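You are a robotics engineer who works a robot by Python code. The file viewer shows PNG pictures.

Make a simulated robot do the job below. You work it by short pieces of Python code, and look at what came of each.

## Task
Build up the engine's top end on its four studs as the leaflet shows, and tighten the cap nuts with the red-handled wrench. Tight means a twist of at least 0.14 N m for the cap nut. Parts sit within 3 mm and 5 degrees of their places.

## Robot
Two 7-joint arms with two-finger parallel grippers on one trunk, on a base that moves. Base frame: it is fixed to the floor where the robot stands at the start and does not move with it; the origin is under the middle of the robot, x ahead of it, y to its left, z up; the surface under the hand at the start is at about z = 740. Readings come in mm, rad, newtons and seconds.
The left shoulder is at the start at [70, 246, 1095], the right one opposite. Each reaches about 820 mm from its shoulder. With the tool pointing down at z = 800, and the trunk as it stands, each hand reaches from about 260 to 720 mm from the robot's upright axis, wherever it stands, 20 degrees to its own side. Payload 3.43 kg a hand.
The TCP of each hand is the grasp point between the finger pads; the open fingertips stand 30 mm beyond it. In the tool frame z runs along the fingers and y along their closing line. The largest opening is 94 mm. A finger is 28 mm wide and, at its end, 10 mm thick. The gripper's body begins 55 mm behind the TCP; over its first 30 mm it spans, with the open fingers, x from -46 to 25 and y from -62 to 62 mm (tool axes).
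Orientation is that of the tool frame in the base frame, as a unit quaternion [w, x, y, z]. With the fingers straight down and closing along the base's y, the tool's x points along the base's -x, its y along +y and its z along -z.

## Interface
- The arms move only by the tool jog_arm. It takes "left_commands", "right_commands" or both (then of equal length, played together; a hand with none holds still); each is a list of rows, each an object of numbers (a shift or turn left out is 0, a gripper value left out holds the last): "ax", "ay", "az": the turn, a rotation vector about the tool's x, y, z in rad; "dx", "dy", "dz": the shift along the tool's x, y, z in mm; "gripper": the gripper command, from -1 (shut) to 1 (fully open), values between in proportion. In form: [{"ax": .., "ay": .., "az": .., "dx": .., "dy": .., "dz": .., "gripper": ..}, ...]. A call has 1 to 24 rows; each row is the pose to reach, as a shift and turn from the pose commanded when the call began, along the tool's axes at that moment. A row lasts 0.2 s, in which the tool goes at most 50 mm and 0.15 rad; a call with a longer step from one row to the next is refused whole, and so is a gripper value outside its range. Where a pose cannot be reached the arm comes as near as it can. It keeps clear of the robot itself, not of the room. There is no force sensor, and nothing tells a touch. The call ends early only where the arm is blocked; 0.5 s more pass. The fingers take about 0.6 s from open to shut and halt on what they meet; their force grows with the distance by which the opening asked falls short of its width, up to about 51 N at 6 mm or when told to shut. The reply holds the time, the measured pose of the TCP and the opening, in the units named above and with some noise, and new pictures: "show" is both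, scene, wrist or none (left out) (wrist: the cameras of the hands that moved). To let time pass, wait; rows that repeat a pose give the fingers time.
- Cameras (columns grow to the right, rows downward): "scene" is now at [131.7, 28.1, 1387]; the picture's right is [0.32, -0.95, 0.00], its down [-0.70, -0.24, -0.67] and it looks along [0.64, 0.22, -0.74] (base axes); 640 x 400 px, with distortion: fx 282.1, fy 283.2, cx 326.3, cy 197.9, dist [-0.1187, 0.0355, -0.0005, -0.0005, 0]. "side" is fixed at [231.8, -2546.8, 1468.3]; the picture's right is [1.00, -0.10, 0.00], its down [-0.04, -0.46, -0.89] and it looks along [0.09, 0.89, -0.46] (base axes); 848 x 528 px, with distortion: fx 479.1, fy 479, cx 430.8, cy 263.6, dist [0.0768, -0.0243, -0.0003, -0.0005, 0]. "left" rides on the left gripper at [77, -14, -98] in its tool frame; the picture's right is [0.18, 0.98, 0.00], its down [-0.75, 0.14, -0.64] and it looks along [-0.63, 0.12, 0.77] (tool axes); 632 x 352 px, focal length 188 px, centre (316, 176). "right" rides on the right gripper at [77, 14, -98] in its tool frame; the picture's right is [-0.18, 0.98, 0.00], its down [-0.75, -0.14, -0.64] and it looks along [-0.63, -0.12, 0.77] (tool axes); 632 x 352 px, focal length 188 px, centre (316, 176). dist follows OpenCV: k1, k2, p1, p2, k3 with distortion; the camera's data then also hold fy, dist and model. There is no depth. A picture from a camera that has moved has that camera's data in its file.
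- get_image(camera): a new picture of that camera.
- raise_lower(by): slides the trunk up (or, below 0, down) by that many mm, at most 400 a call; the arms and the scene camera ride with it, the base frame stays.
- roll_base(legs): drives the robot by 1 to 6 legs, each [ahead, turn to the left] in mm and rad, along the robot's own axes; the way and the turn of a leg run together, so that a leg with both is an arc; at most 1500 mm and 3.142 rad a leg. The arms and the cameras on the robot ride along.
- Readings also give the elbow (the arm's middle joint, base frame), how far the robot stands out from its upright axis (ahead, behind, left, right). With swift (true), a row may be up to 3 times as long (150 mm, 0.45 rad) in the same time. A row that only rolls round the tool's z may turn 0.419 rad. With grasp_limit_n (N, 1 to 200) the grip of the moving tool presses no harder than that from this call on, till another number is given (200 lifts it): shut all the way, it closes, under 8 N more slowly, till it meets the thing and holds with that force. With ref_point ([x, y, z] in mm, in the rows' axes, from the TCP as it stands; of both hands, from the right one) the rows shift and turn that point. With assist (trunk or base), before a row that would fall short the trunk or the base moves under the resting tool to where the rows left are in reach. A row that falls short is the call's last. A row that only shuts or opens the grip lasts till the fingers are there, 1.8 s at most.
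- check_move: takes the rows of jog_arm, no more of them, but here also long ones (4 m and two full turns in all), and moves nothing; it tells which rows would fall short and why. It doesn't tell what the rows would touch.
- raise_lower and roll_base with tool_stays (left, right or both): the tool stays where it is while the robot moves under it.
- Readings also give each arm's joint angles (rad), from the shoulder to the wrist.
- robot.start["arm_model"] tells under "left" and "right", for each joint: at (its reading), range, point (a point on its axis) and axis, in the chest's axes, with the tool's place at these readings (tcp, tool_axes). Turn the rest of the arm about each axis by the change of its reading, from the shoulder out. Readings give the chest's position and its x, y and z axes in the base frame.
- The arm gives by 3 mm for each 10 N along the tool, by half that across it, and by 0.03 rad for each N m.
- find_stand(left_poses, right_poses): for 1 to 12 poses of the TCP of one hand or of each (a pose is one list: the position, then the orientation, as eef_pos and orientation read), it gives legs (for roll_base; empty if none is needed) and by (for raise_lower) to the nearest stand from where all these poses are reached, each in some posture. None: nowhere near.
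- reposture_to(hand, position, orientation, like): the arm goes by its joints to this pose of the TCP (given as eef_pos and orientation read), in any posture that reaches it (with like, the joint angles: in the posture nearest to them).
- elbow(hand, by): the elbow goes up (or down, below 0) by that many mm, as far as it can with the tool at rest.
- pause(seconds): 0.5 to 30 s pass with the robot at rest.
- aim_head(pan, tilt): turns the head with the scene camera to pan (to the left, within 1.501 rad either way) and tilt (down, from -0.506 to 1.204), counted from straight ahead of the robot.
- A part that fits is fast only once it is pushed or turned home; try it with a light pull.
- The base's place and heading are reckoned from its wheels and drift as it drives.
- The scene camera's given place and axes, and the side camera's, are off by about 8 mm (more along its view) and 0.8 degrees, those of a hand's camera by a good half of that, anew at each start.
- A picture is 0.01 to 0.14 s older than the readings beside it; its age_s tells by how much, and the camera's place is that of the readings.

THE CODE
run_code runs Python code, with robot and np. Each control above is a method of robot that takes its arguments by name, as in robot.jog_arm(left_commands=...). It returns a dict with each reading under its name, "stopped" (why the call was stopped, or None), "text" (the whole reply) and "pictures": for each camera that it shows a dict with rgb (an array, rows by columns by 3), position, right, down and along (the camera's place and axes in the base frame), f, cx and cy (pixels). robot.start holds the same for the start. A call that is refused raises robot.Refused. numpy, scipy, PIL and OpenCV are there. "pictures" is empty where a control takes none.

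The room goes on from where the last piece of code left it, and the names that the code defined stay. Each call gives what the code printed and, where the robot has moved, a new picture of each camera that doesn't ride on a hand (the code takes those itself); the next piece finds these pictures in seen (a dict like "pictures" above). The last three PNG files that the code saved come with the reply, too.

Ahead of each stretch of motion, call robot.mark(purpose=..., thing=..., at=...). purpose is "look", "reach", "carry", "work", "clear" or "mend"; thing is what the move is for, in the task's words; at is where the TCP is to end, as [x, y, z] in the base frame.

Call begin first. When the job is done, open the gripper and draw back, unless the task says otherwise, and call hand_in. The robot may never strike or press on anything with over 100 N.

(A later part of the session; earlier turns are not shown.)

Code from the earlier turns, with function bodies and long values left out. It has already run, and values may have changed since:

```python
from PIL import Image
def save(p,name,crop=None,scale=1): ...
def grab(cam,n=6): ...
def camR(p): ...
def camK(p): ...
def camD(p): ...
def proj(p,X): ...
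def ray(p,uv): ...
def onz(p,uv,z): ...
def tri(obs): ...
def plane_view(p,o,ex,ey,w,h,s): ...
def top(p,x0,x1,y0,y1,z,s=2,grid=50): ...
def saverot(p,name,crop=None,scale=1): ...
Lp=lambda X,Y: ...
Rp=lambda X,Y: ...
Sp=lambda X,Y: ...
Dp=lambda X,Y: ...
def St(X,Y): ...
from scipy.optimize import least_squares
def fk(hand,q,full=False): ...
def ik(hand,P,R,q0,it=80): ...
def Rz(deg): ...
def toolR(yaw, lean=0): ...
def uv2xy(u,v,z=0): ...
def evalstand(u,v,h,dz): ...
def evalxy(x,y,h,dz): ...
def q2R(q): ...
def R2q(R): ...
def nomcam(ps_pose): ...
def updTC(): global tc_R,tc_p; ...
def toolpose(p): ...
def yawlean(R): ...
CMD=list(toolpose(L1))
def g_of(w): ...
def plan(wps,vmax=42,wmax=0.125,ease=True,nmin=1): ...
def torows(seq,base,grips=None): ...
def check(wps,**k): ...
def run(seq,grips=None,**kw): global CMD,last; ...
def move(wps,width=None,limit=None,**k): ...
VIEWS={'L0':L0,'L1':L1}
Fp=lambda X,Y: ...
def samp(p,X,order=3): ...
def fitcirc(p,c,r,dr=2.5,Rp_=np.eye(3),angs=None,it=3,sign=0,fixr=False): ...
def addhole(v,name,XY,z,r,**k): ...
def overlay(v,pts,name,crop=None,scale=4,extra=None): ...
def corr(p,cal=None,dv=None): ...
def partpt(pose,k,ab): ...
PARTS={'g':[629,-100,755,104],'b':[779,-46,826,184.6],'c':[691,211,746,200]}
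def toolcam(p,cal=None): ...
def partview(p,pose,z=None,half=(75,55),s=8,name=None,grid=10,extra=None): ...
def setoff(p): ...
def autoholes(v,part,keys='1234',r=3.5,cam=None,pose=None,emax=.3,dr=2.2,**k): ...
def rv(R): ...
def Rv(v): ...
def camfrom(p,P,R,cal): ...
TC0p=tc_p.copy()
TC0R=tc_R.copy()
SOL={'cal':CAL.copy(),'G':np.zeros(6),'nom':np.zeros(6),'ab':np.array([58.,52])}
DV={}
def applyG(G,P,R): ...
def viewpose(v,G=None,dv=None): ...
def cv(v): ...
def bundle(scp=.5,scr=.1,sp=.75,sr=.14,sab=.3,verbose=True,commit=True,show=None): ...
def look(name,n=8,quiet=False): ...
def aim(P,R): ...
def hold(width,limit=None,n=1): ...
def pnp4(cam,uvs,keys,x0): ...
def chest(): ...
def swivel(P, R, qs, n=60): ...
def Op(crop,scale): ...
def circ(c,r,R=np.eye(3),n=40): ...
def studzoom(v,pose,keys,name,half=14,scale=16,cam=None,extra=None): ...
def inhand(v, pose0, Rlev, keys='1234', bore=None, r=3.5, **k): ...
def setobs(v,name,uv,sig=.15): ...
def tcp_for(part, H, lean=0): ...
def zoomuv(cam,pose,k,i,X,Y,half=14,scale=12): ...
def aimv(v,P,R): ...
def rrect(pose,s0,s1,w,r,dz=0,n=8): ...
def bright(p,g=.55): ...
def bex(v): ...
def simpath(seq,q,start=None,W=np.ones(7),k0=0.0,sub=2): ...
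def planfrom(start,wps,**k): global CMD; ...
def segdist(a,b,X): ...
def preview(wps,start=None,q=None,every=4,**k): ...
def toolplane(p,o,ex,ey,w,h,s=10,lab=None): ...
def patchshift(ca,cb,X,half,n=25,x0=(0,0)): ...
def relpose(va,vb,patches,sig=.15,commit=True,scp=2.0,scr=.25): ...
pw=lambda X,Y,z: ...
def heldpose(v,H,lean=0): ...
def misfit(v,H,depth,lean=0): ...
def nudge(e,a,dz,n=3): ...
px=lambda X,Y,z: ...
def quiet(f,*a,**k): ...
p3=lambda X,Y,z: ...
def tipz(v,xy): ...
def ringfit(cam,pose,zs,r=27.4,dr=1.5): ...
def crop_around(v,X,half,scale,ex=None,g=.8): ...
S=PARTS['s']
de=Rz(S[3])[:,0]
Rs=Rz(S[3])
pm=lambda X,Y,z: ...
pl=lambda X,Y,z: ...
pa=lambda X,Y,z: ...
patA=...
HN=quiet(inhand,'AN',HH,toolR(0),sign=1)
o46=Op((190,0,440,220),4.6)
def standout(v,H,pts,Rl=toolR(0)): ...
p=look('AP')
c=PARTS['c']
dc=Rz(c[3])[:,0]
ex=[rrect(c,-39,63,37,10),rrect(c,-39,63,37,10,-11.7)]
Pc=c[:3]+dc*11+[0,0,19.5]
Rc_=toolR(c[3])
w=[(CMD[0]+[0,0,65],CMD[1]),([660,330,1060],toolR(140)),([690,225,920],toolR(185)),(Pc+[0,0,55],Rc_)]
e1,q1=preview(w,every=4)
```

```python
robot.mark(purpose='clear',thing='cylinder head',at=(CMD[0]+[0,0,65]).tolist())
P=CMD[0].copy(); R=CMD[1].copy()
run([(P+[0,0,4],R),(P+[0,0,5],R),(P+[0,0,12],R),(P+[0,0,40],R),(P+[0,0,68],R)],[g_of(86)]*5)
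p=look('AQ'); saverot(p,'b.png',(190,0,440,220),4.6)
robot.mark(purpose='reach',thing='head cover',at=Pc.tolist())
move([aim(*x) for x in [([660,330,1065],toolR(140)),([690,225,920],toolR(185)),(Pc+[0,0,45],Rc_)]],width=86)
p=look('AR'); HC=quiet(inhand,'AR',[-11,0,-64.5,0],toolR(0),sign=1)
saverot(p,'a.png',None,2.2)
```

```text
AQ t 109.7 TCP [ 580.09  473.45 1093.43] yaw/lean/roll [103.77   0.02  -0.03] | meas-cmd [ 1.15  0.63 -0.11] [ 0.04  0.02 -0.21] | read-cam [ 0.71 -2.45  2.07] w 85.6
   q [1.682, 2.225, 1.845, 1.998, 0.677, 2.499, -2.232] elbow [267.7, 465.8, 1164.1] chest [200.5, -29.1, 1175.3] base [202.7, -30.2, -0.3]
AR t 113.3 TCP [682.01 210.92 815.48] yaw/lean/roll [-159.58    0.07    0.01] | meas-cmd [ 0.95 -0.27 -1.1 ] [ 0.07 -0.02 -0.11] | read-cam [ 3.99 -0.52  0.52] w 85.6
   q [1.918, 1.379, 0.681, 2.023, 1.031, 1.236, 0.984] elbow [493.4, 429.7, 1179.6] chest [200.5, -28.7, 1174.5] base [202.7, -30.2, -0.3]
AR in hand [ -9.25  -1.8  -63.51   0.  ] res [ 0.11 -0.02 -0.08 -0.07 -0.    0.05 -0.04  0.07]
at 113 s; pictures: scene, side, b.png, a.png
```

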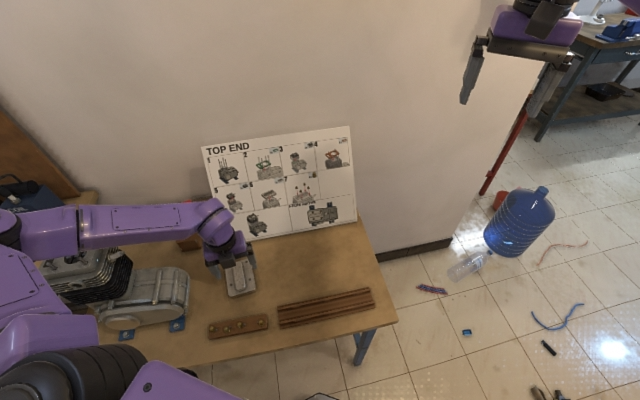

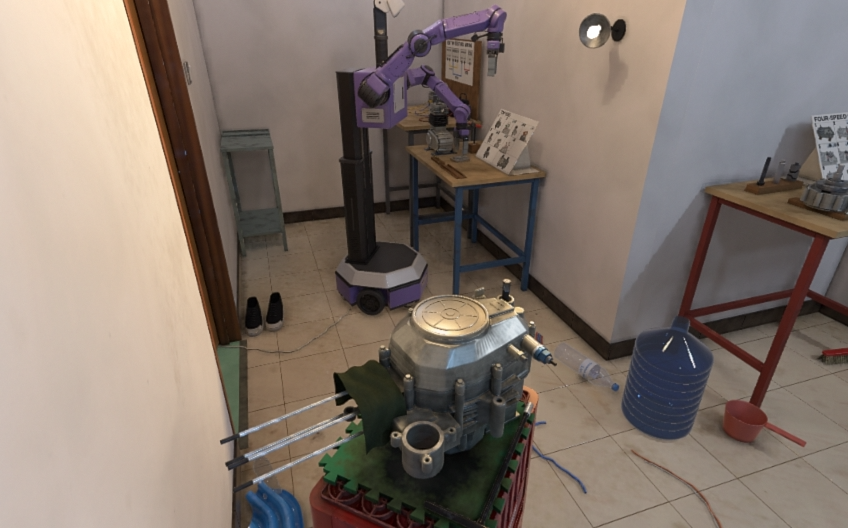

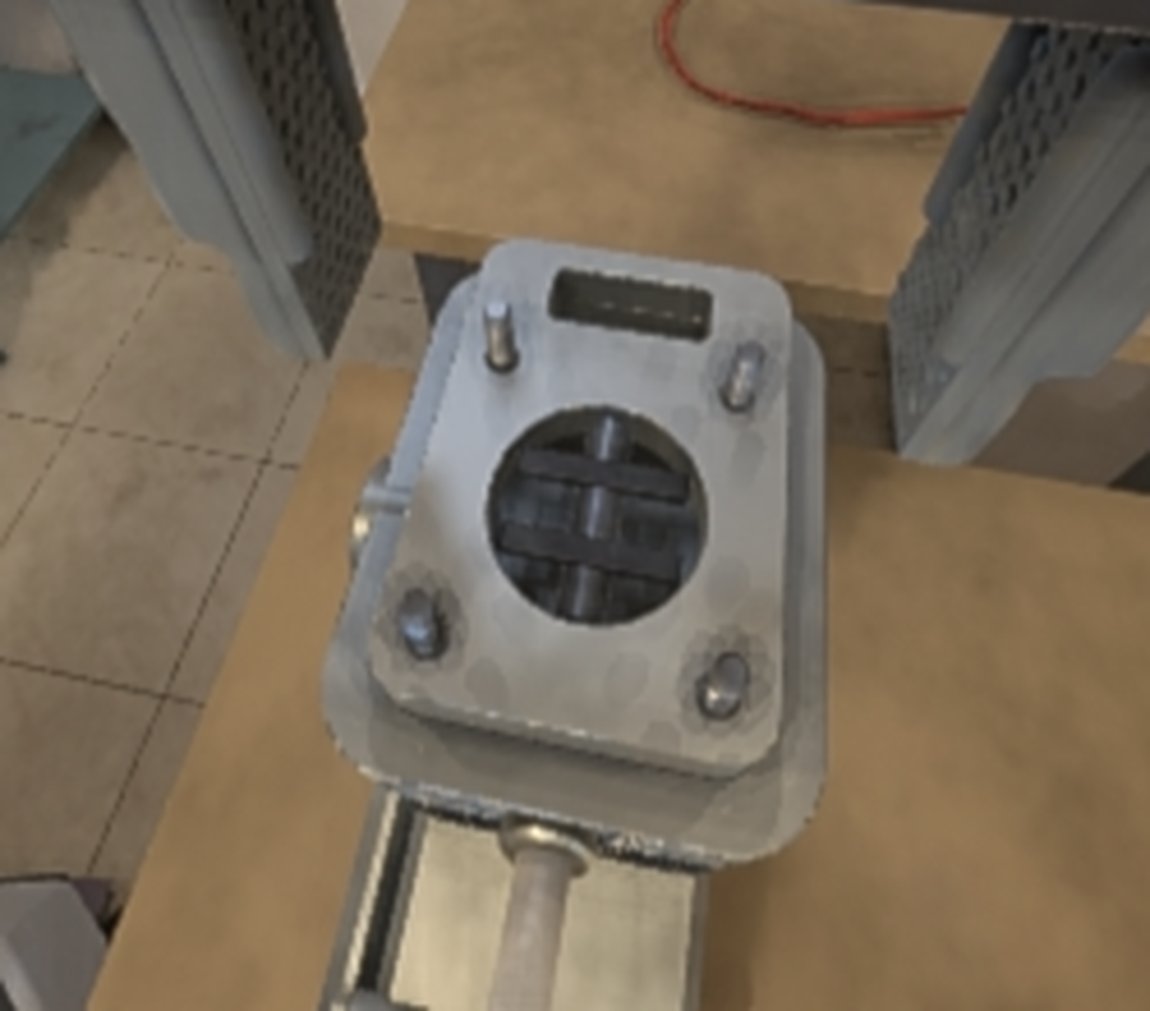

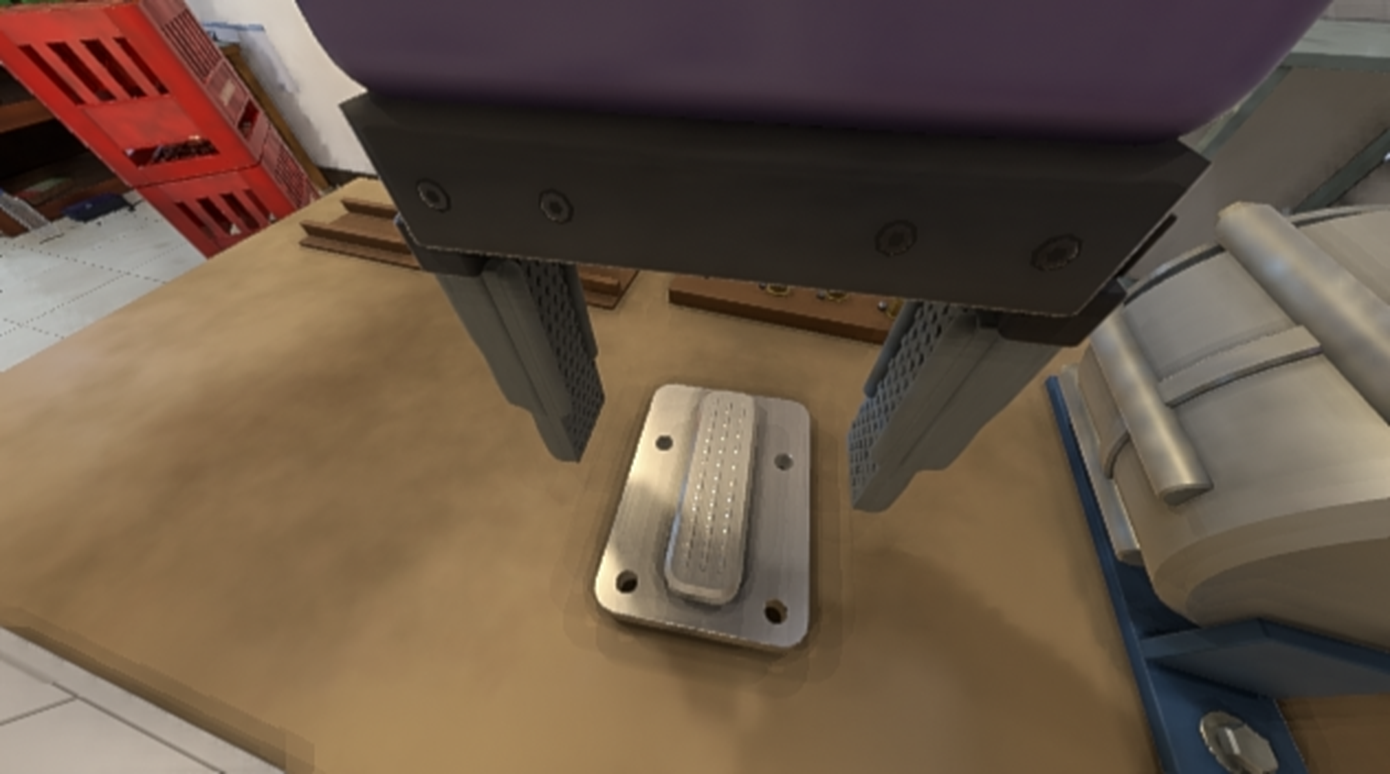

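```python
R=CMD[1].copy(); P=CMD[0]-R[:,0]*2+R[:,1]*-1.3+[0,0,-43.6]
seq=plan([(P,R)],vmax=13)
run(seq+[(P,R),(P,R)],[g_of(82)]*len(seq)+[None,-1],grasp_limit_n=200)
p=look('AS'); HC=quiet(inhand,'AS',[-11.3,-.4,-20,0],toolR(0),sign=1)
robot.mark(purpose='carry',thing='head cover',at=(S[:3]+de*11+[0,0,12]).tolist())
move([(P+[0,0,12],R)],vmax=6)
p=look('AT'); HC2=quiet(inhand,'AT',HC,toolR(0),sign=1)
saverot(p,'a.png',(150,0,480,220),4)
```

```text
AS t 115.6 TCP [678.57 212.93 771.03] yaw/lean/roll [-159.54    0.09   -0.02] | meas-cmd [-0.16  1.22 -1.94] [ 0.11 -0.03 -0.06] | read-cam [ 1.83 -0.23  2.27] w 73.2
   q [1.792, 1.29, 0.668, 1.95, 1.056, 1.066, 1.08] elbow [516.4, 416.0, 1174.4] chest [200.6, -28.7, 1174.5] base [202.7, -30.2, -0.3]
AS in hand [-12.19  -0.43 -20.15   0.2 ] res [ 0.07  0.19  0.02 -0.16  0.07  0.13 -0.18 -0.17]
AT t 116.6 TCP [678.85 213.07 783.24] yaw/lean/roll [-159.54    0.02   -0.01] | meas-cmd [ 0.11  1.37 -1.73] [ 0.07  0.04 -0.07] | read-cam [ 1.15 -0.37  1.26] w 73.2
   q [1.831, 1.319, 0.665, 1.974, 1.045, 1.11, 1.056] elbow [512.4, 422.5, 1177.0] chest [201.0, -28.5, 1174.5] base [202.7, -30.2, -0.3]
AT in hand [-12.27  -0.49 -19.98   0.22] res [ 0.16  0.23 -0.01 -0.26  0.06  0.15 -0.26 -0.13]
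at 117 s; pictures: scene, side, a.png
```

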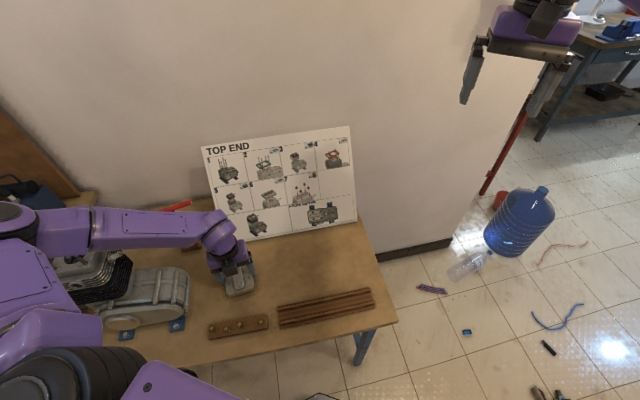

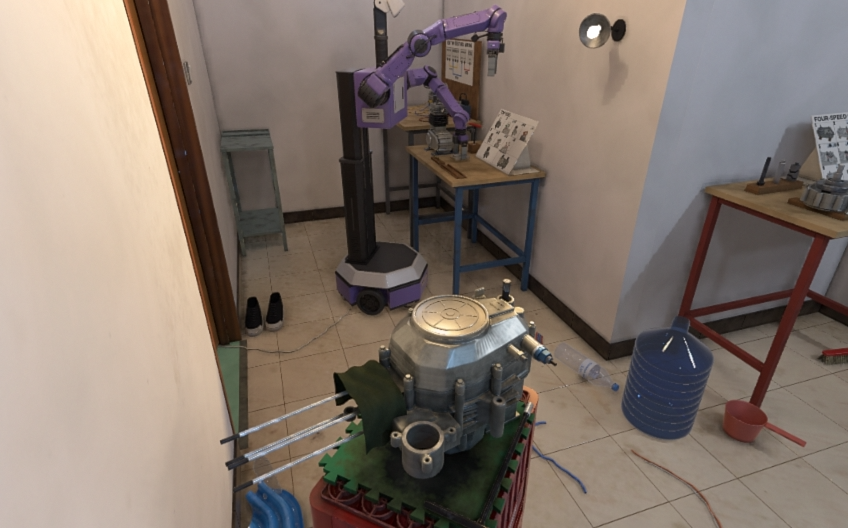

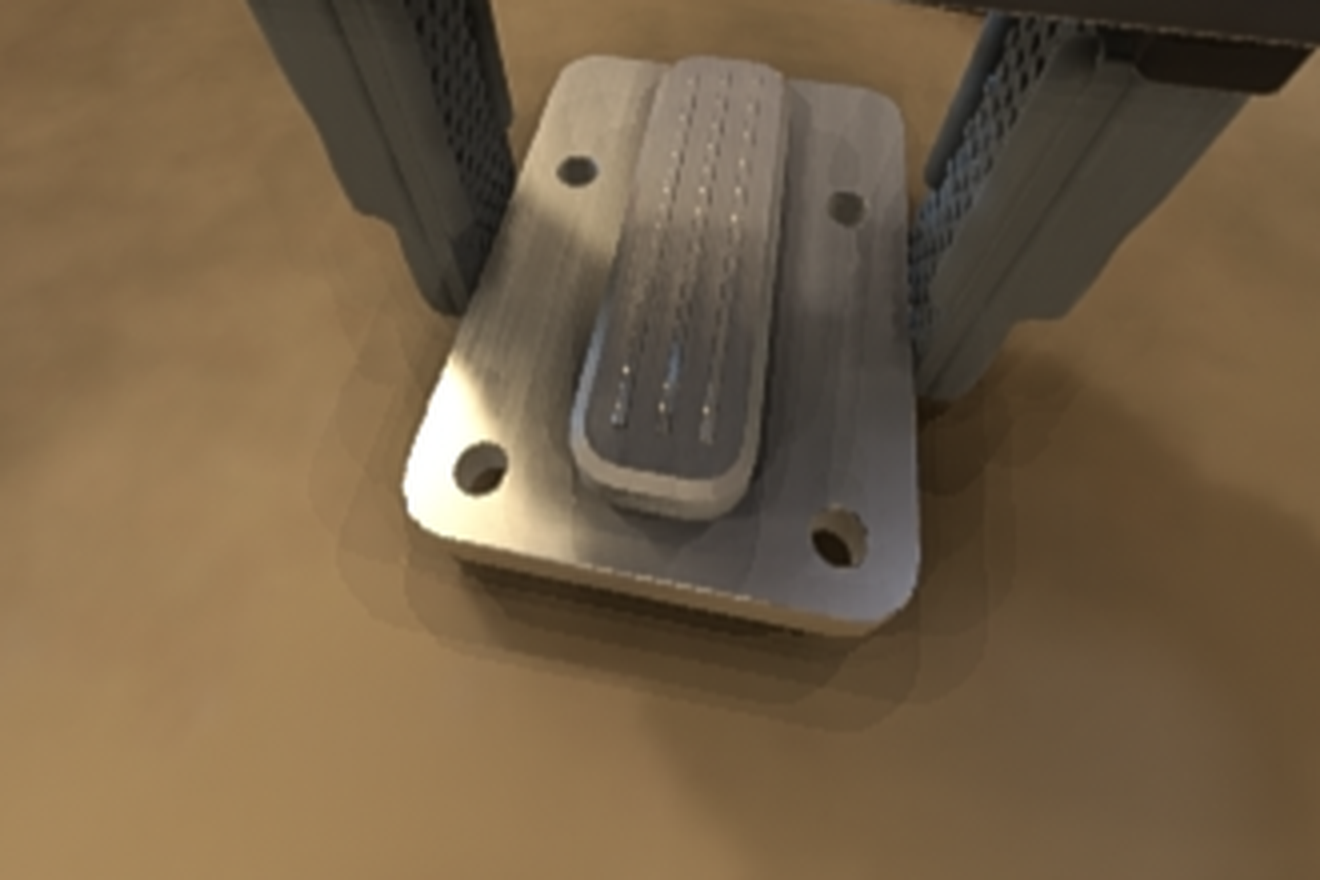

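```python
HC=(HC+HC2)/2
Pa,Ra=tcp_for(S+[0,0,11+4.5,0],HC)
w=[(CMD[0]+[0,0,90],CMD[1]),([690,270,1020],toolR(165)),([635,385,1100],toolR(122)),aim(Pa+[0,0,18],Ra)]
preview(w,every=30)
seq=plan(w,vmax=36); Pe,Re=aim(Pa,Ra); P0_=seq[-1][0]
seq+=[(P0_+(Pe-P0_)*f,Re) for f in (.45,.85,1)]
run(seq)
p=look('AU'); p['loose']=2
HC3=quiet(inhand,'AU',HC,toolR(0),sign=1)
saverot(p,'a.png',None,2.2)
studzoom('AQ',S,'1234','b.png',half=12,scale=14)
```

```text
rows 17 min arm-axis to studs 96 min margin 0.22 max err 0.0 max dq 0.25
    16 [ 578.  474. 1090.] [ 1.7   2.24  1.82  2.01  0.68  2.49 -2.24] [ 263.  467. 1162.] 219
AU t 121.1 TCP [ 578.99  475.36 1070.82] yaw/lean/roll [103.78   0.11   0.05] | meas-cmd [ 1.18  1.48 -1.  ] [-0.06  0.07  0.12] | read-cam [-0.49 -1.96  0.68] w 73.2
   q [1.787, 2.246, 1.728, 2.018, 0.613, 2.489, -2.241] elbow [263.3, 463.5, 1145.2] chest [201.1, -29.0, 1176.0] base [202.7, -30.2, -0.3]
AU in hand [-12.32  -0.46 -20.37   0.08] res [-0.06 -0.06  0.01  0.15  0.1  -0.13 -0.01  0.02]
at 121 s; pictures: scene, side, a.png, b.png
```

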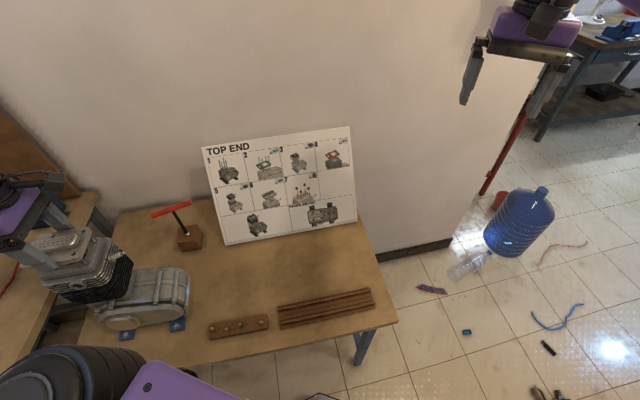

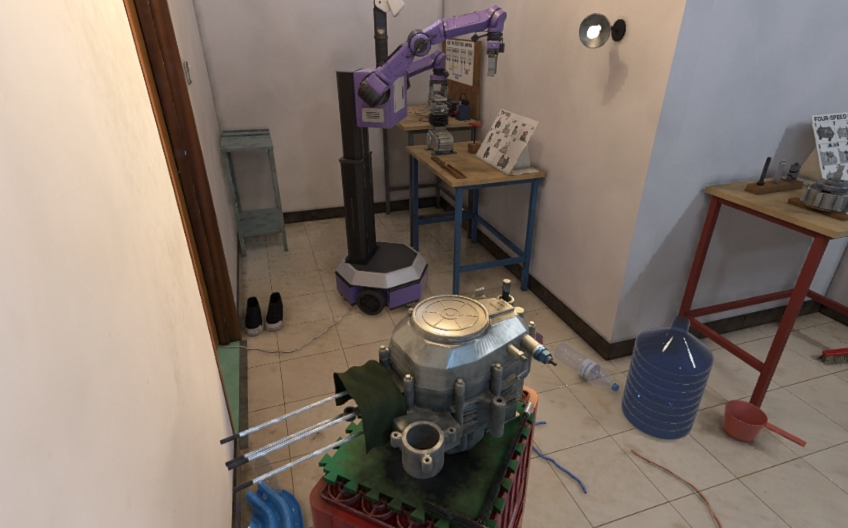

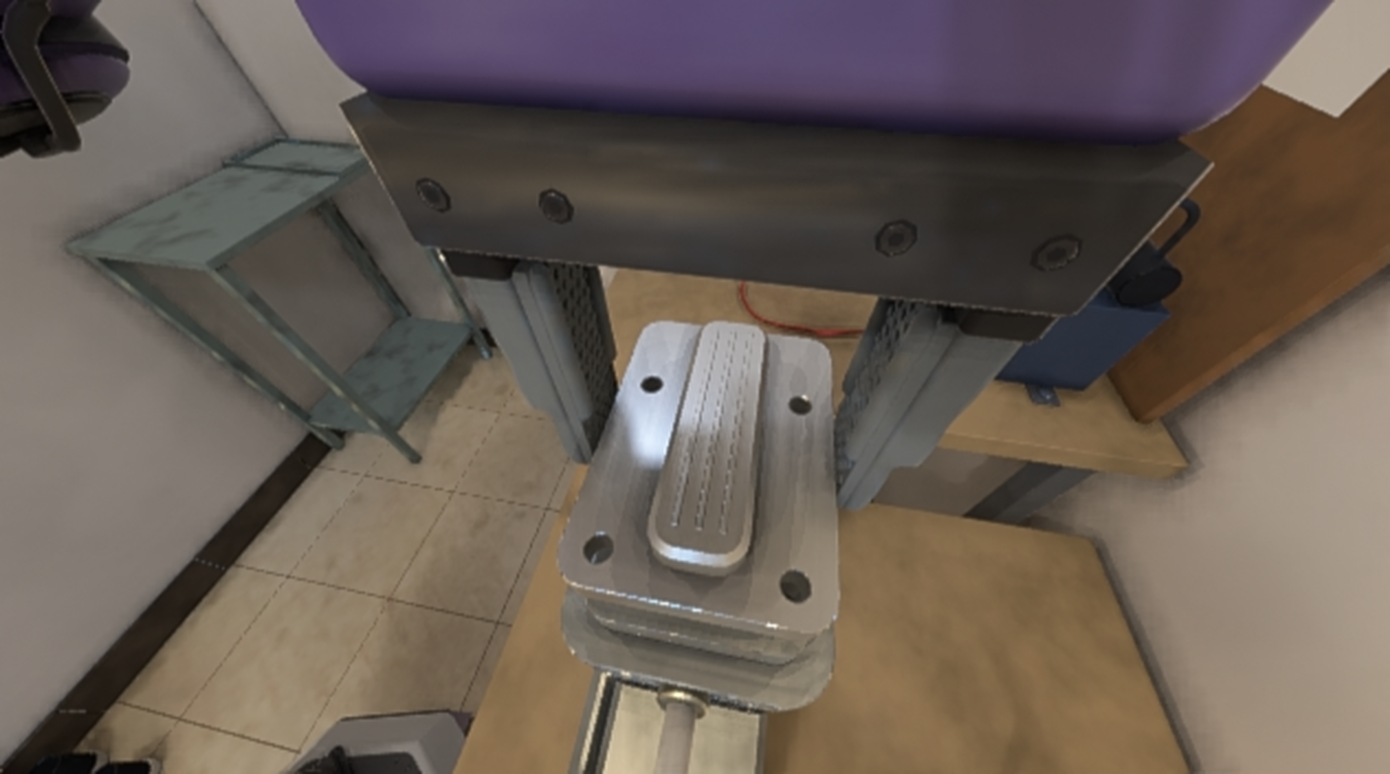

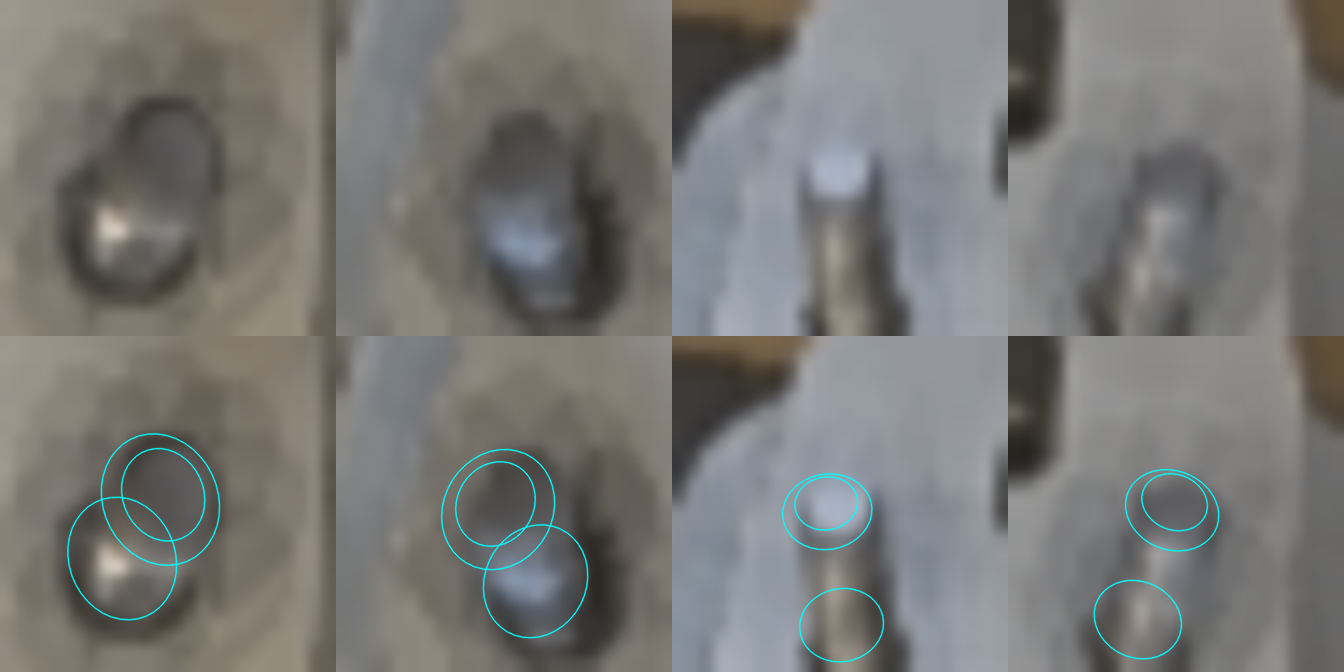

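```python
def localize(v,obs,scp=1.2,scr=.2):
    # obs: list of (X, uv, sigma)
    p=VIEWS[v]; nom=SOL['nom']; Xs=np.array([o[0] for o in obs]); U=np.array([o[1] for o in obs]); sg=np.array([[o[2]] for o in obs])
    def res(d):
        P,R=viewpose(v,None,d); cam=camfrom(p,P,R,SOL['cal'])
        return np.concatenate([((proj(cam,Xs)-U)/sg).ravel(),d[:3]/scp,d[3:]/scr,(p['reading'][0]-P)/.9,rv(p['reading'][1]@R.T)/.15,(p['position']-P-R@(TC0p+nom[:3]))/.9,rv(camR(p).T@Rv(nom[3:])@TC0R@R.T)/.15])
    s=least_squares(res,np.zeros(6)+1e-3,loss='soft_l1',f_scale=2); DV[v]=s.x; print(v,'dv',s.x,'res px',np.round(s.fun[:2*len(obs)].reshape(-1,2)*sg,2).tolist()); return s.x
cam=cv('AQ')
ob=[(partpt(S,k,[58,52]),zoomuv(cam,S,k,i,X_,Y_,12,14),sg) for i,(k,X_,Y_,sg) in enumerate([('1',168,155,.35),('2',520,165,.5),('3',838,172,.15),('4',1177,168,.35)])]
localize('AQ',ob)
cQ=cv('AQ'); pq=lambda X,Y,z:onz(cQ,[o46(X,Y)],z)[0]
patQ=[(pq(335,735,1000.8),7),(pq(815,810,1000.8),7),(pq(775,850,1000.8),7),(pq(545,845,985),8),(pq(395,705,1016.8),4),(pq(755,765,1016.8),4)]+[patA[i] for i in (0,1,2,3,4,5,6,7,8,9,12)]
DV['AU']=DV['AQ'].copy(); relpose('AQ','AU',patQ,sig=.15)
HC=(HC3+HC)/2
e,a=misfit('AU',HC,11)
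```

```text
AQ dv [-0.37 -0.71  1.38  0.01  0.04  0.  ] res px [[-0.19, 0.12], [0.56, 0.01], [0.04, -0.01], [-0.21, -0.13]]
   [ 554.  408. 1001.] shift [ 1.47 -2.88] e 0.73
   [ 637.  433. 1001.] shift [ 0.28 -1.88] e 0.42
   [ 632.  425. 1001.] shift [ 0.18 -1.36] e 0.27
   [595. 410. 985.] shift [-0.15 -1.65] e 0.31
   [ 565.  415. 1017.] shift [ 0.8  -1.56] e 0.72
   [ 624.  432. 1017.] shift [-2.68 -4.13] e 0.89
   [902. 703. 743.] shift [ 2.52 -2.07] e 0.30
   [890. 712. 867.] shift [ 2.44 -0.61] e 0.17
   [874. 758. 864.] shift [ 3.21 -0.4 ] e 0.14
   [796. 750. 868.] shift [ 1.97 -0.36] e 0.72
   [-483.  641.  720.] shift [-1.59  4.45] e 0.20
   [-805.  571.  720.] shift [-4.01  5.8 ] e 0.21
   [-490.  642.    0.] shift [1.18 5.37] e 0.12
   [-217.  322.    0.] shift [0.83 3.22] e 0.33
   [-770.  566.    0.] shift [1.52 6.61] e 0.14
   [-771.  174.    0.] shift [-1.26  4.36] e 0.13
   [927. 608. 743.] shift [ 1.98 -0.79] e 0.15
AU dv [-0.53  0.96  0.31 -0.1   0.06  0.23] +- [0.08 0.1  0.18 0.03 0.01 0.01] res px [0.48 0.45 0.17 0.41 0.32 0.17 0.18 0.23 0.15 0.19 0.24 0.36 0.54]
AU underside rel. to stud tips (s,l,z) [0.97 0.28 4.67] rot [0.08 0.08 0.16]
at 121 s; pictures: none, as the robot has not moved
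```

```python
P=CMD[0]-Rs@np.array([.9,.3,0]); R=Rz(-.1)@CMD[1]
run([(P+[0,0,dz],R) for dz in (-1.5,-3.5,-6,-8.5,-11)])
p=look('AV'); p['loose']=2
DV['AV']=DV['AU'].copy(); quiet(relpose,'AU','AV',[patQ[i] for i in (0,1,2,3)]+patQ[6:],sig=.15)
HV=quiet(inhand,'AV',HC,toolR(0),sign=1)
e,a=misfit('AV',HV,11)
if e[2]<-5 and abs(HV[2]-HC[2])<.8:
    P=CMD[0].copy()
    run([(P+[0,0,dz],R) for dz in (-4,-8,-11.5,-14,-15.5)])
    p=look('AW'); p['loose']=3
    DV['AW']=DV['AV'].copy(); quiet(relpose,'AV','AW',patQ[6:],sig=.15); e,a=misfit('AW',HV,11)
saverot(p,'a.png',(190,0,440,220),4.6)
```

```text
AV t 122.6 TCP [ 579.34  473.53 1058.94] yaw/lean/roll [103.31   0.1    0.07] | meas-cmd [ 1.02  0.45 -1.88] [-0.06  0.1  -0.25] | read-cam [ 0.86 -1.03  0.96] w 73.2
   q [1.813, 2.257, 1.681, 2.032, 0.614, 2.456, -2.222] elbow [262.2, 461.8, 1141.1] chest [201.3, -29.0, 1176.0] base [202.7, -30.2, -0.3]
AV dv [-0.07  0.4  -0.91 -0.09  0.11 -0.09] +- [0.1  0.09 0.18 0.02 0.01 0.01] res px [2.03 0.06 1.07 0.18 0.18 0.03 0.77 0.03 0.14 0.03 0.1  0.08 0.09 0.28]
AV in hand [-12.28  -0.49 -20.46   0.08] res [-0.   -0.08 -0.05  0.08  0.06 -0.05  0.01  0.06]
AV underside rel. to stud tips (s,l,z) [-0.56 -0.24 -7.8 ] rot [ 0.13  0.06 -0.32]
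AW t 123.8 TCP [ 580.32  473.09 1048.12] yaw/lean/roll [103.3    0.19   0.06] | meas-cmd [2.   0.01 2.8 ] [-0.14  0.06 -0.26] | read-cam [-0.22 -0.79  0.68] w 73.2
   q [1.84, 2.265, 1.634, 2.035, 0.611, 2.421, -2.203] elbow [262.3, 461.6, 1131.9] chest [199.7, -28.3, 1176.5] base [202.7, -30.2, -0.3]
AW dv [ 0.13  0.05  3.39 -0.03 -0.   -0.17] +- [0.35 0.3  0.25 0.03 0.02 0.02] res px [0.12 0.35 0.22 0.21 0.08 0.08 0.09 0.19 0.33 0.11 0.24]
AW underside rel. to stud tips (s,l,z) [ -0.92  -0.39 -19.  ] rot [ 0.    0.03 -0.41]
at 124 s; pictures: scene, side, a.png
```

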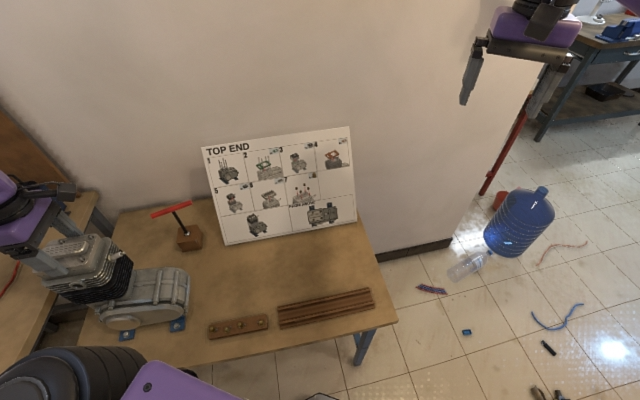

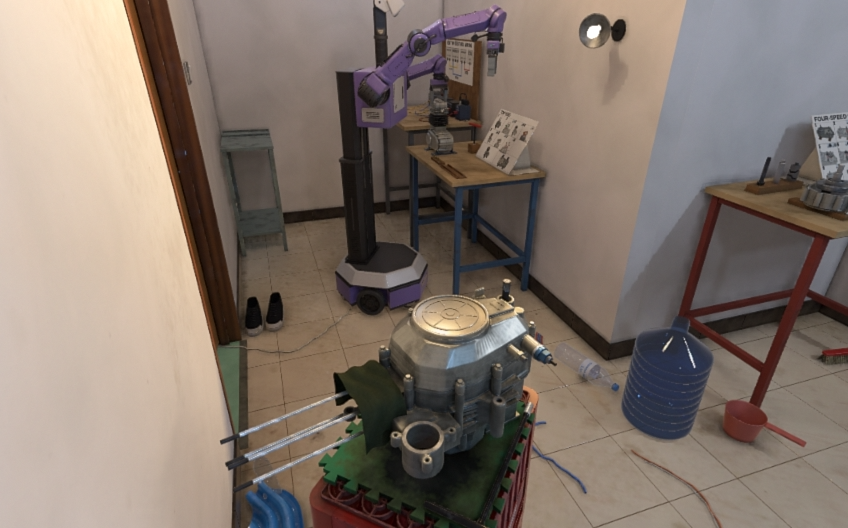

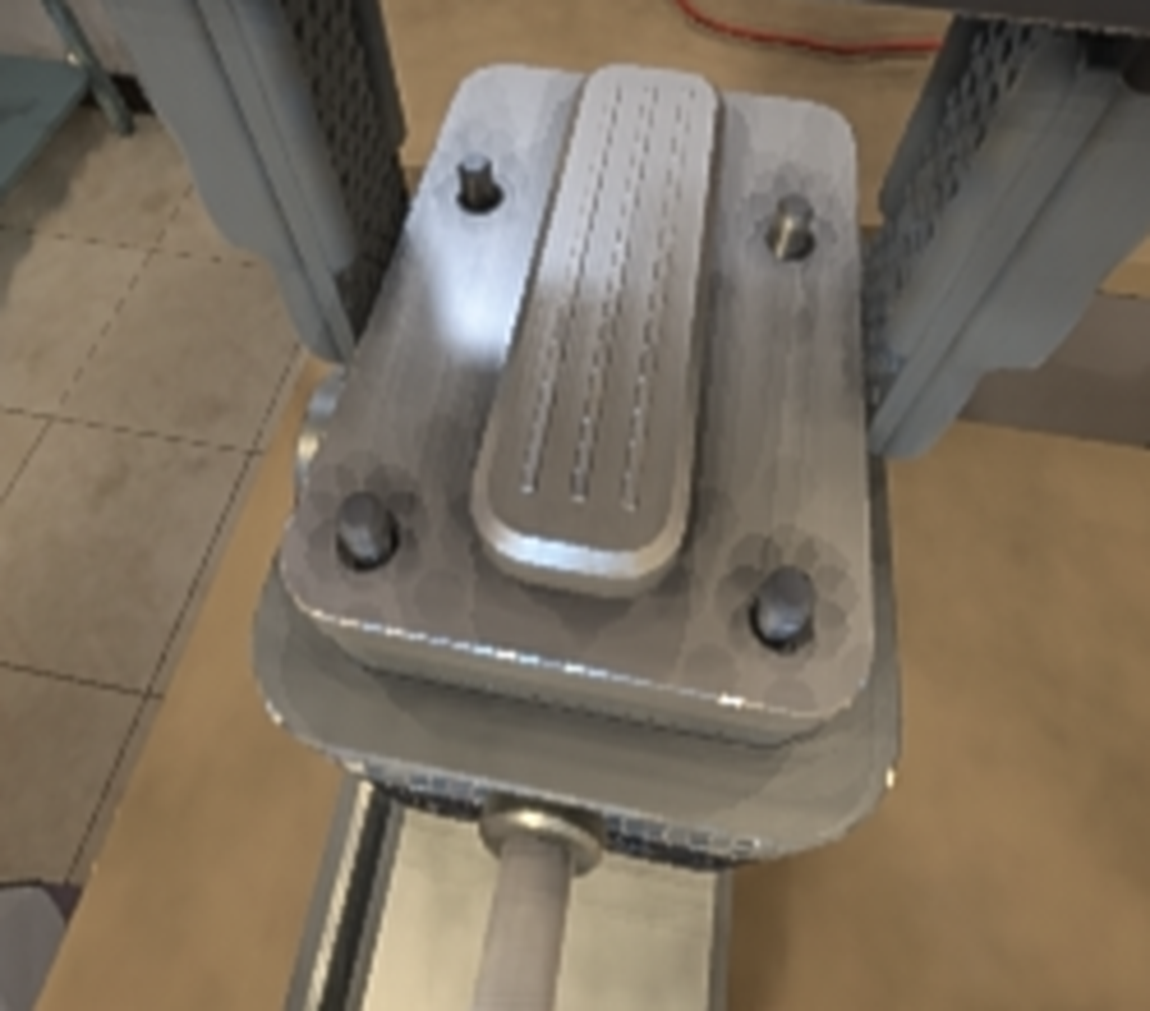

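```python
import inspect
for v in ['AA','AE','J','K','L','G','Q','Z5','AG','L1','A','H','AW']:
    P,R=viewpose(v); print(v,P.round(),np.degrees(np.arctan2(-R[1,0],-R[0,0])).round(1), R[:,2].round(2))
saverot(VIEWS['AA'],'a.png',None,2.2); saverot(VIEWS['AE'],'b.png',None,2.2); saverot(VIEWS['G'],'c.png',None,2.2)
```

```text
AA [ 575.  492. 1095.] -166.3 [-0. -0. -1.]
AE [ 572.  507. 1045.] 103.7 [ 0.1  -0.41 -0.91]
J [ 569.  511. 1043.] 103.8 [ 0.16 -0.65 -0.74]
K [569. 512. 939.] 103.7 [ 0.15 -0.65 -0.74]
L [562. 541. 958.] 103.7 [ 0.15 -0.65 -0.74]
G [ 653.  556. 1112.] 103.9 [ 0.16 -0.65 -0.74]
Q [767. -38. 892.] -175.3 [-0. -0. -1.]
Z5 [575. 492. 983.] -166.0 [-0. -0. -1.]
AG [765. 555. 863.] 179.8 [-0. -0. -1.]
L1 [ 753.  216. 1178.] -17.1 [ 0.  0. -1.]
A [ 747.   70. 1001.] 13.9 [-0.  0. -1.]
H [ 569.  513. 1097.] 103.7 [ 0.16 -0.65 -0.74]
AW [ 580.  472. 1049.] 103.4 [ 0. -0. -1.]
at 124 s; pictures: a.png, b.png, c.png
```

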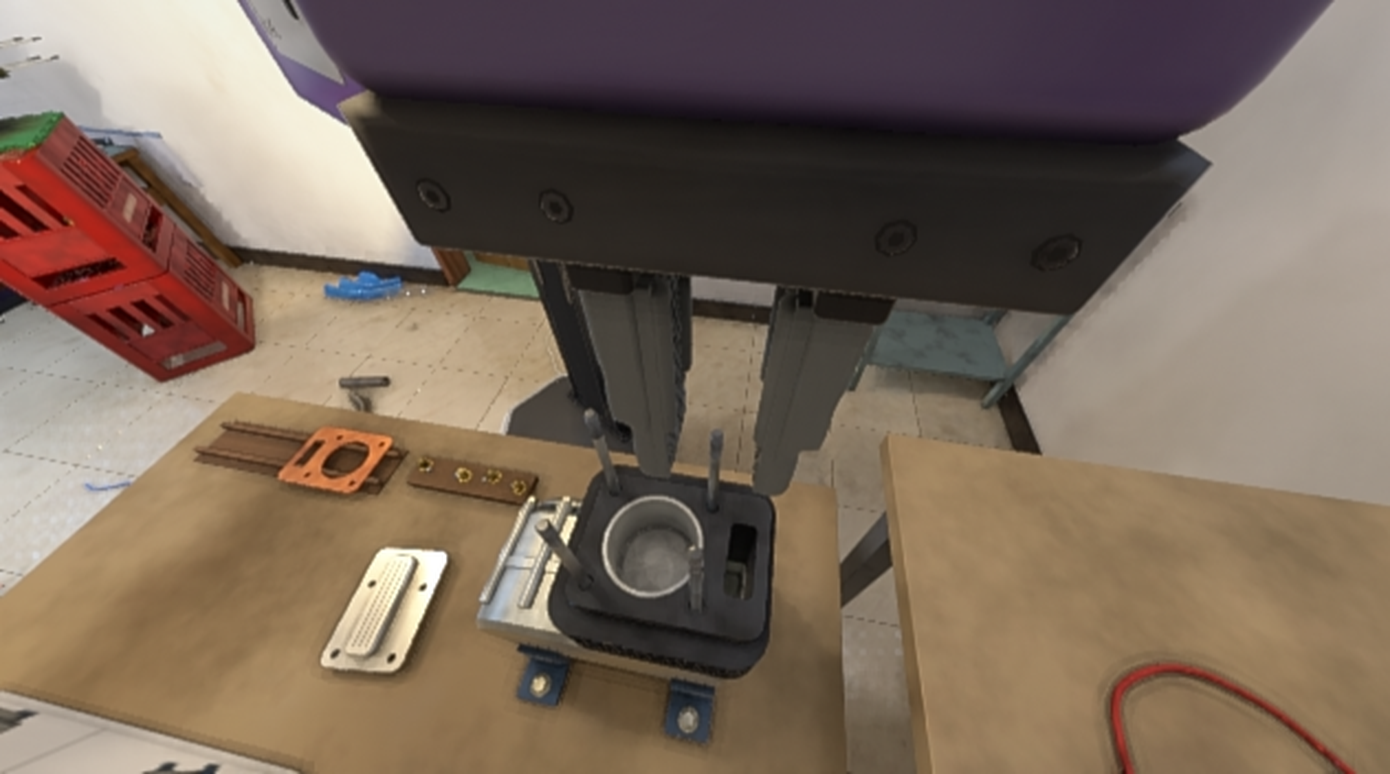

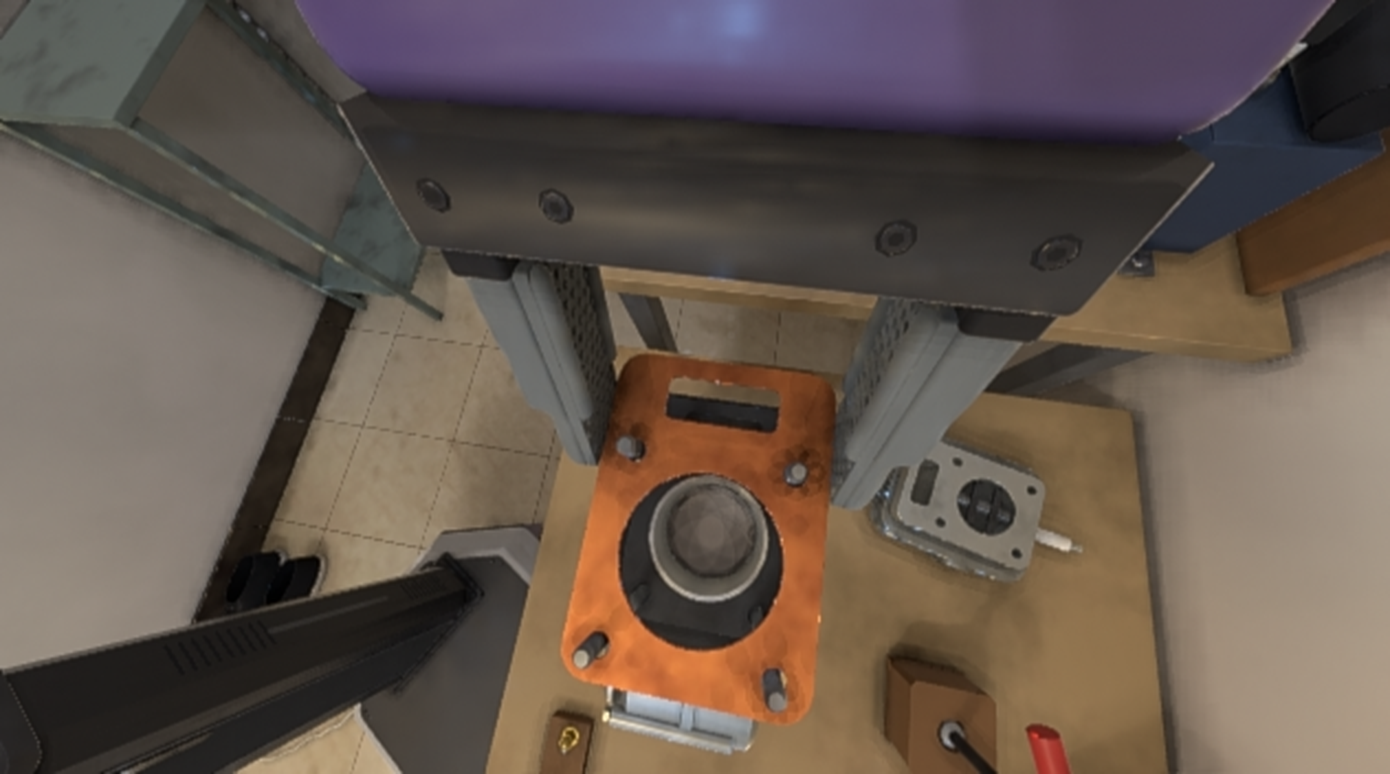

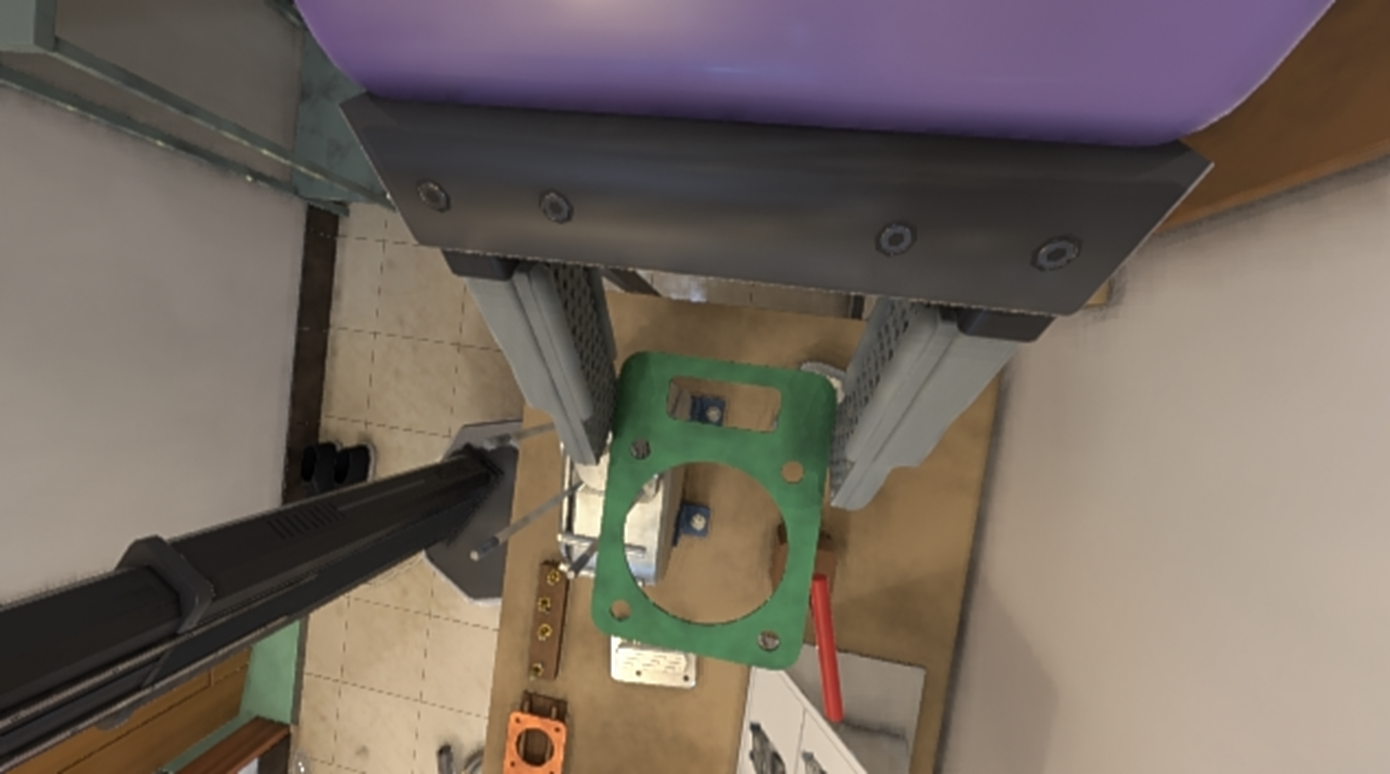

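```python
N0=np.array([(561,128,762),(553,182,762),(548,213,762),(545,250,762)],float)
for v in VIEWS:
    try:
        cam=cv(v)
    except Exception as e:
        print(v,'err'); continue
    c=(N0-cam['position'])@camR(cam).T; uv=proj(cam,N0)
    ok=(c[:,2]>0)&(uv[:,0]>0)&(uv[:,0]<632)&(uv[:,1]>0)&(uv[:,1]<352)
    if ok.any(): print(v,ok.astype(int),c[:,2].round(),uv.round().tolist())
```

```text
L0 err
B [1 1 1 1] [284. 303. 314. 328.] [[404.0, 216.0], [414.0, 240.0], [420.0, 253.0], [425.0, 267.0]]
F [1 1 1 1] [472. 469. 467. 465.] [[340.0, 166.0], [335.0, 187.0], [332.0, 199.0], [328.0, 214.0]]
G [1 1 1 1] [506. 503. 501. 499.] [[387.0, 44.0], [383.0, 63.0], [381.0, 74.0], [377.0, 87.0]]
H [1 1 1 1] [479. 476. 474. 472.] [[355.0, 40.0], [351.0, 60.0], [348.0, 72.0], [344.0, 85.0]]
I [1 1 1 1] [444. 441. 439. 437.] [[359.0, 29.0], [355.0, 51.0], [352.0, 64.0], [347.0, 78.0]]
J [1 1 1 1] [426. 422. 421. 418.] [[363.0, 23.0], [358.0, 45.0], [355.0, 58.0], [351.0, 74.0]]
K [0 0 1 1] [322. 319. 317. 315.] [[384.0, -29.0], [377.0, -0.0], [374.0, 17.0], [368.0, 37.0]]
L [0 0 1 1] [342. 339. 337. 335.] [[380.0, -33.0], [374.0, -6.0], [371.0, 10.0], [365.0, 29.0]]
N [1 1 1 1] [327. 323. 321. 317.] [[189.0, 189.0], [156.0, 187.0], [136.0, 185.0], [112.0, 183.0]]
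O [1 1 1 1] [283. 279. 277. 273.] [[171.0, 218.0], [132.0, 216.0], [109.0, 214.0], [81.0, 211.0]]
P [1 1 1 1] [282. 278. 276. 272.] [[170.0, 218.0], [131.0, 215.0], [108.0, 214.0], [80.0, 211.0]]
Q [1 1 1 1] [317. 313. 311. 306.] [[185.0, 196.0], [151.0, 193.0], [130.0, 192.0], [105.0, 189.0]]
W [1 1 1 1] [499. 489. 484. 476.] [[394.0, 125.0], [375.0, 120.0], [364.0, 117.0], [351.0, 113.0]]
X [1 1 1 1] [497. 488. 483. 475.] [[436.0, 134.0], [418.0, 128.0], [408.0, 126.0], [395.0, 121.0]]
Y [1 1 1 1] [493. 484. 479. 471.] [[437.0, 135.0], [419.0, 130.0], [408.0, 127.0], [396.0, 123.0]]
Z [1 1 1 1] [489. 479. 474. 466.] [[438.0, 137.0], [420.0, 132.0], [409.0, 129.0], [396.0, 124.0]]
Z2 [1 1 1 1] [482. 472. 466. 458.] [[440.0, 139.0], [421.0, 134.0], [410.0, 131.0], [398.0, 126.0]]
Z3 [1 1 1 1] [418. 409. 403. 395.] [[458.0, 157.0], [438.0, 152.0], [425.0, 148.0], [411.0, 143.0]]
Z4 [1 1 1 1] [406. 396. 391. 383.] [[463.0, 162.0], [442.0, 156.0], [429.0, 153.0], [414.0, 147.0]]
Z5 [1 1 1 1] [393. 383. 378. 370.] [[468.0, 166.0], [446.0, 160.0], [433.0, 157.0], [418.0, 152.0]]
Z6 [1 1 1 1] [391. 381. 376. 368.] [[469.0, 167.0], [447.0, 161.0], [434.0, 158.0], [418.0, 153.0]]
Z7 [1 1 1 1] [390. 380. 375. 367.] [[469.0, 167.0], [447.0, 162.0], [434.0, 158.0], [419.0, 153.0]]
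AA [1 1 1 1] [477. 468. 462. 454.] [[441.0, 140.0], [423.0, 134.0], [412.0, 131.0], [399.0, 127.0]]
AD [0 0 0 1] [329. 342. 349. 357.] [[388.0, -62.0], [378.0, -25.0], [372.0, -5.0], [365.0, 17.0]]
AE [0 0 0 1] [312. 325. 332. 341.] [[394.0, -72.0], [383.0, -33.0], [377.0, -11.0], [369.0, 12.0]]
AG [1 1 1 1] [373. 372. 372. 370.] [[506.0, 249.0], [479.0, 248.0], [463.0, 248.0], [445.0, 247.0]]
AH [1 1 1 1] [335. 334. 334. 331.] [[528.0, 276.0], [498.0, 276.0], [481.0, 276.0], [461.0, 275.0]]
AI [1 1 1 1] [335. 333. 333. 331.] [[528.0, 276.0], [498.0, 276.0], [480.0, 276.0], [461.0, 275.0]]
AJ [1 1 1 1] [342. 341. 340. 338.] [[524.0, 271.0], [494.0, 271.0], [477.0, 270.0], [458.0, 270.0]]
AK [1 1 1 1] [377. 376. 376. 373.] [[504.0, 248.0], [477.0, 247.0], [461.0, 247.0], [444.0, 246.0]]
AR [1 1 1 1] [253. 240. 232. 222.] [[317.0, 232.0], [277.0, 222.0], [253.0, 217.0], [221.0, 208.0]]
AS [1 1 1 1] [219. 205. 198. 187.] [[319.0, 264.0], [273.0, 255.0], [243.0, 249.0], [206.0, 240.0]]
AT [1 1 1 1] [228. 214. 207. 196.] [[318.0, 254.0], [274.0, 244.0], [246.0, 239.0], [211.0, 230.0]]
at 124 s; pictures: none, as the robot has not moved
```

```python
saverot(VIEWS['AS'],'a.png',None,2.2)
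ims=[np.hstack([crop_around(v,X,20,8) for X in N0]) for v in ['AS','AR','O']]
Image.fromarray(np.vstack(ims)).save('b.png')
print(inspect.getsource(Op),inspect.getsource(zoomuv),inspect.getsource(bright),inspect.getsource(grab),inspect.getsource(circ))
```

```text
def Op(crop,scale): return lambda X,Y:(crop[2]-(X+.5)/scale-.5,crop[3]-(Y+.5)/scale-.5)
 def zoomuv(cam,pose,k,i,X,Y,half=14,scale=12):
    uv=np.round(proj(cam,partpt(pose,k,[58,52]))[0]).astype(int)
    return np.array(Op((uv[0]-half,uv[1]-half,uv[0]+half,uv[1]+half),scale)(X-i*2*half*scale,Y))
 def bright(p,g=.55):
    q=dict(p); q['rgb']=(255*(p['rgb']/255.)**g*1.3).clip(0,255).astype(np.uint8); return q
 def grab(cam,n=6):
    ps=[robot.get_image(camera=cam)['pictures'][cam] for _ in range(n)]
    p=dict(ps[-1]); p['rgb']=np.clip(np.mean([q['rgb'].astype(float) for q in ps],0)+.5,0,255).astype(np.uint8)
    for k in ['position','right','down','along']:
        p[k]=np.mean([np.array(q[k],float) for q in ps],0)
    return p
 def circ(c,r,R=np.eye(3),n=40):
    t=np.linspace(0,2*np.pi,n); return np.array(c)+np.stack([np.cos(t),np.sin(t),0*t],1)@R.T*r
at 124 s; pictures: a.png, b.png
```

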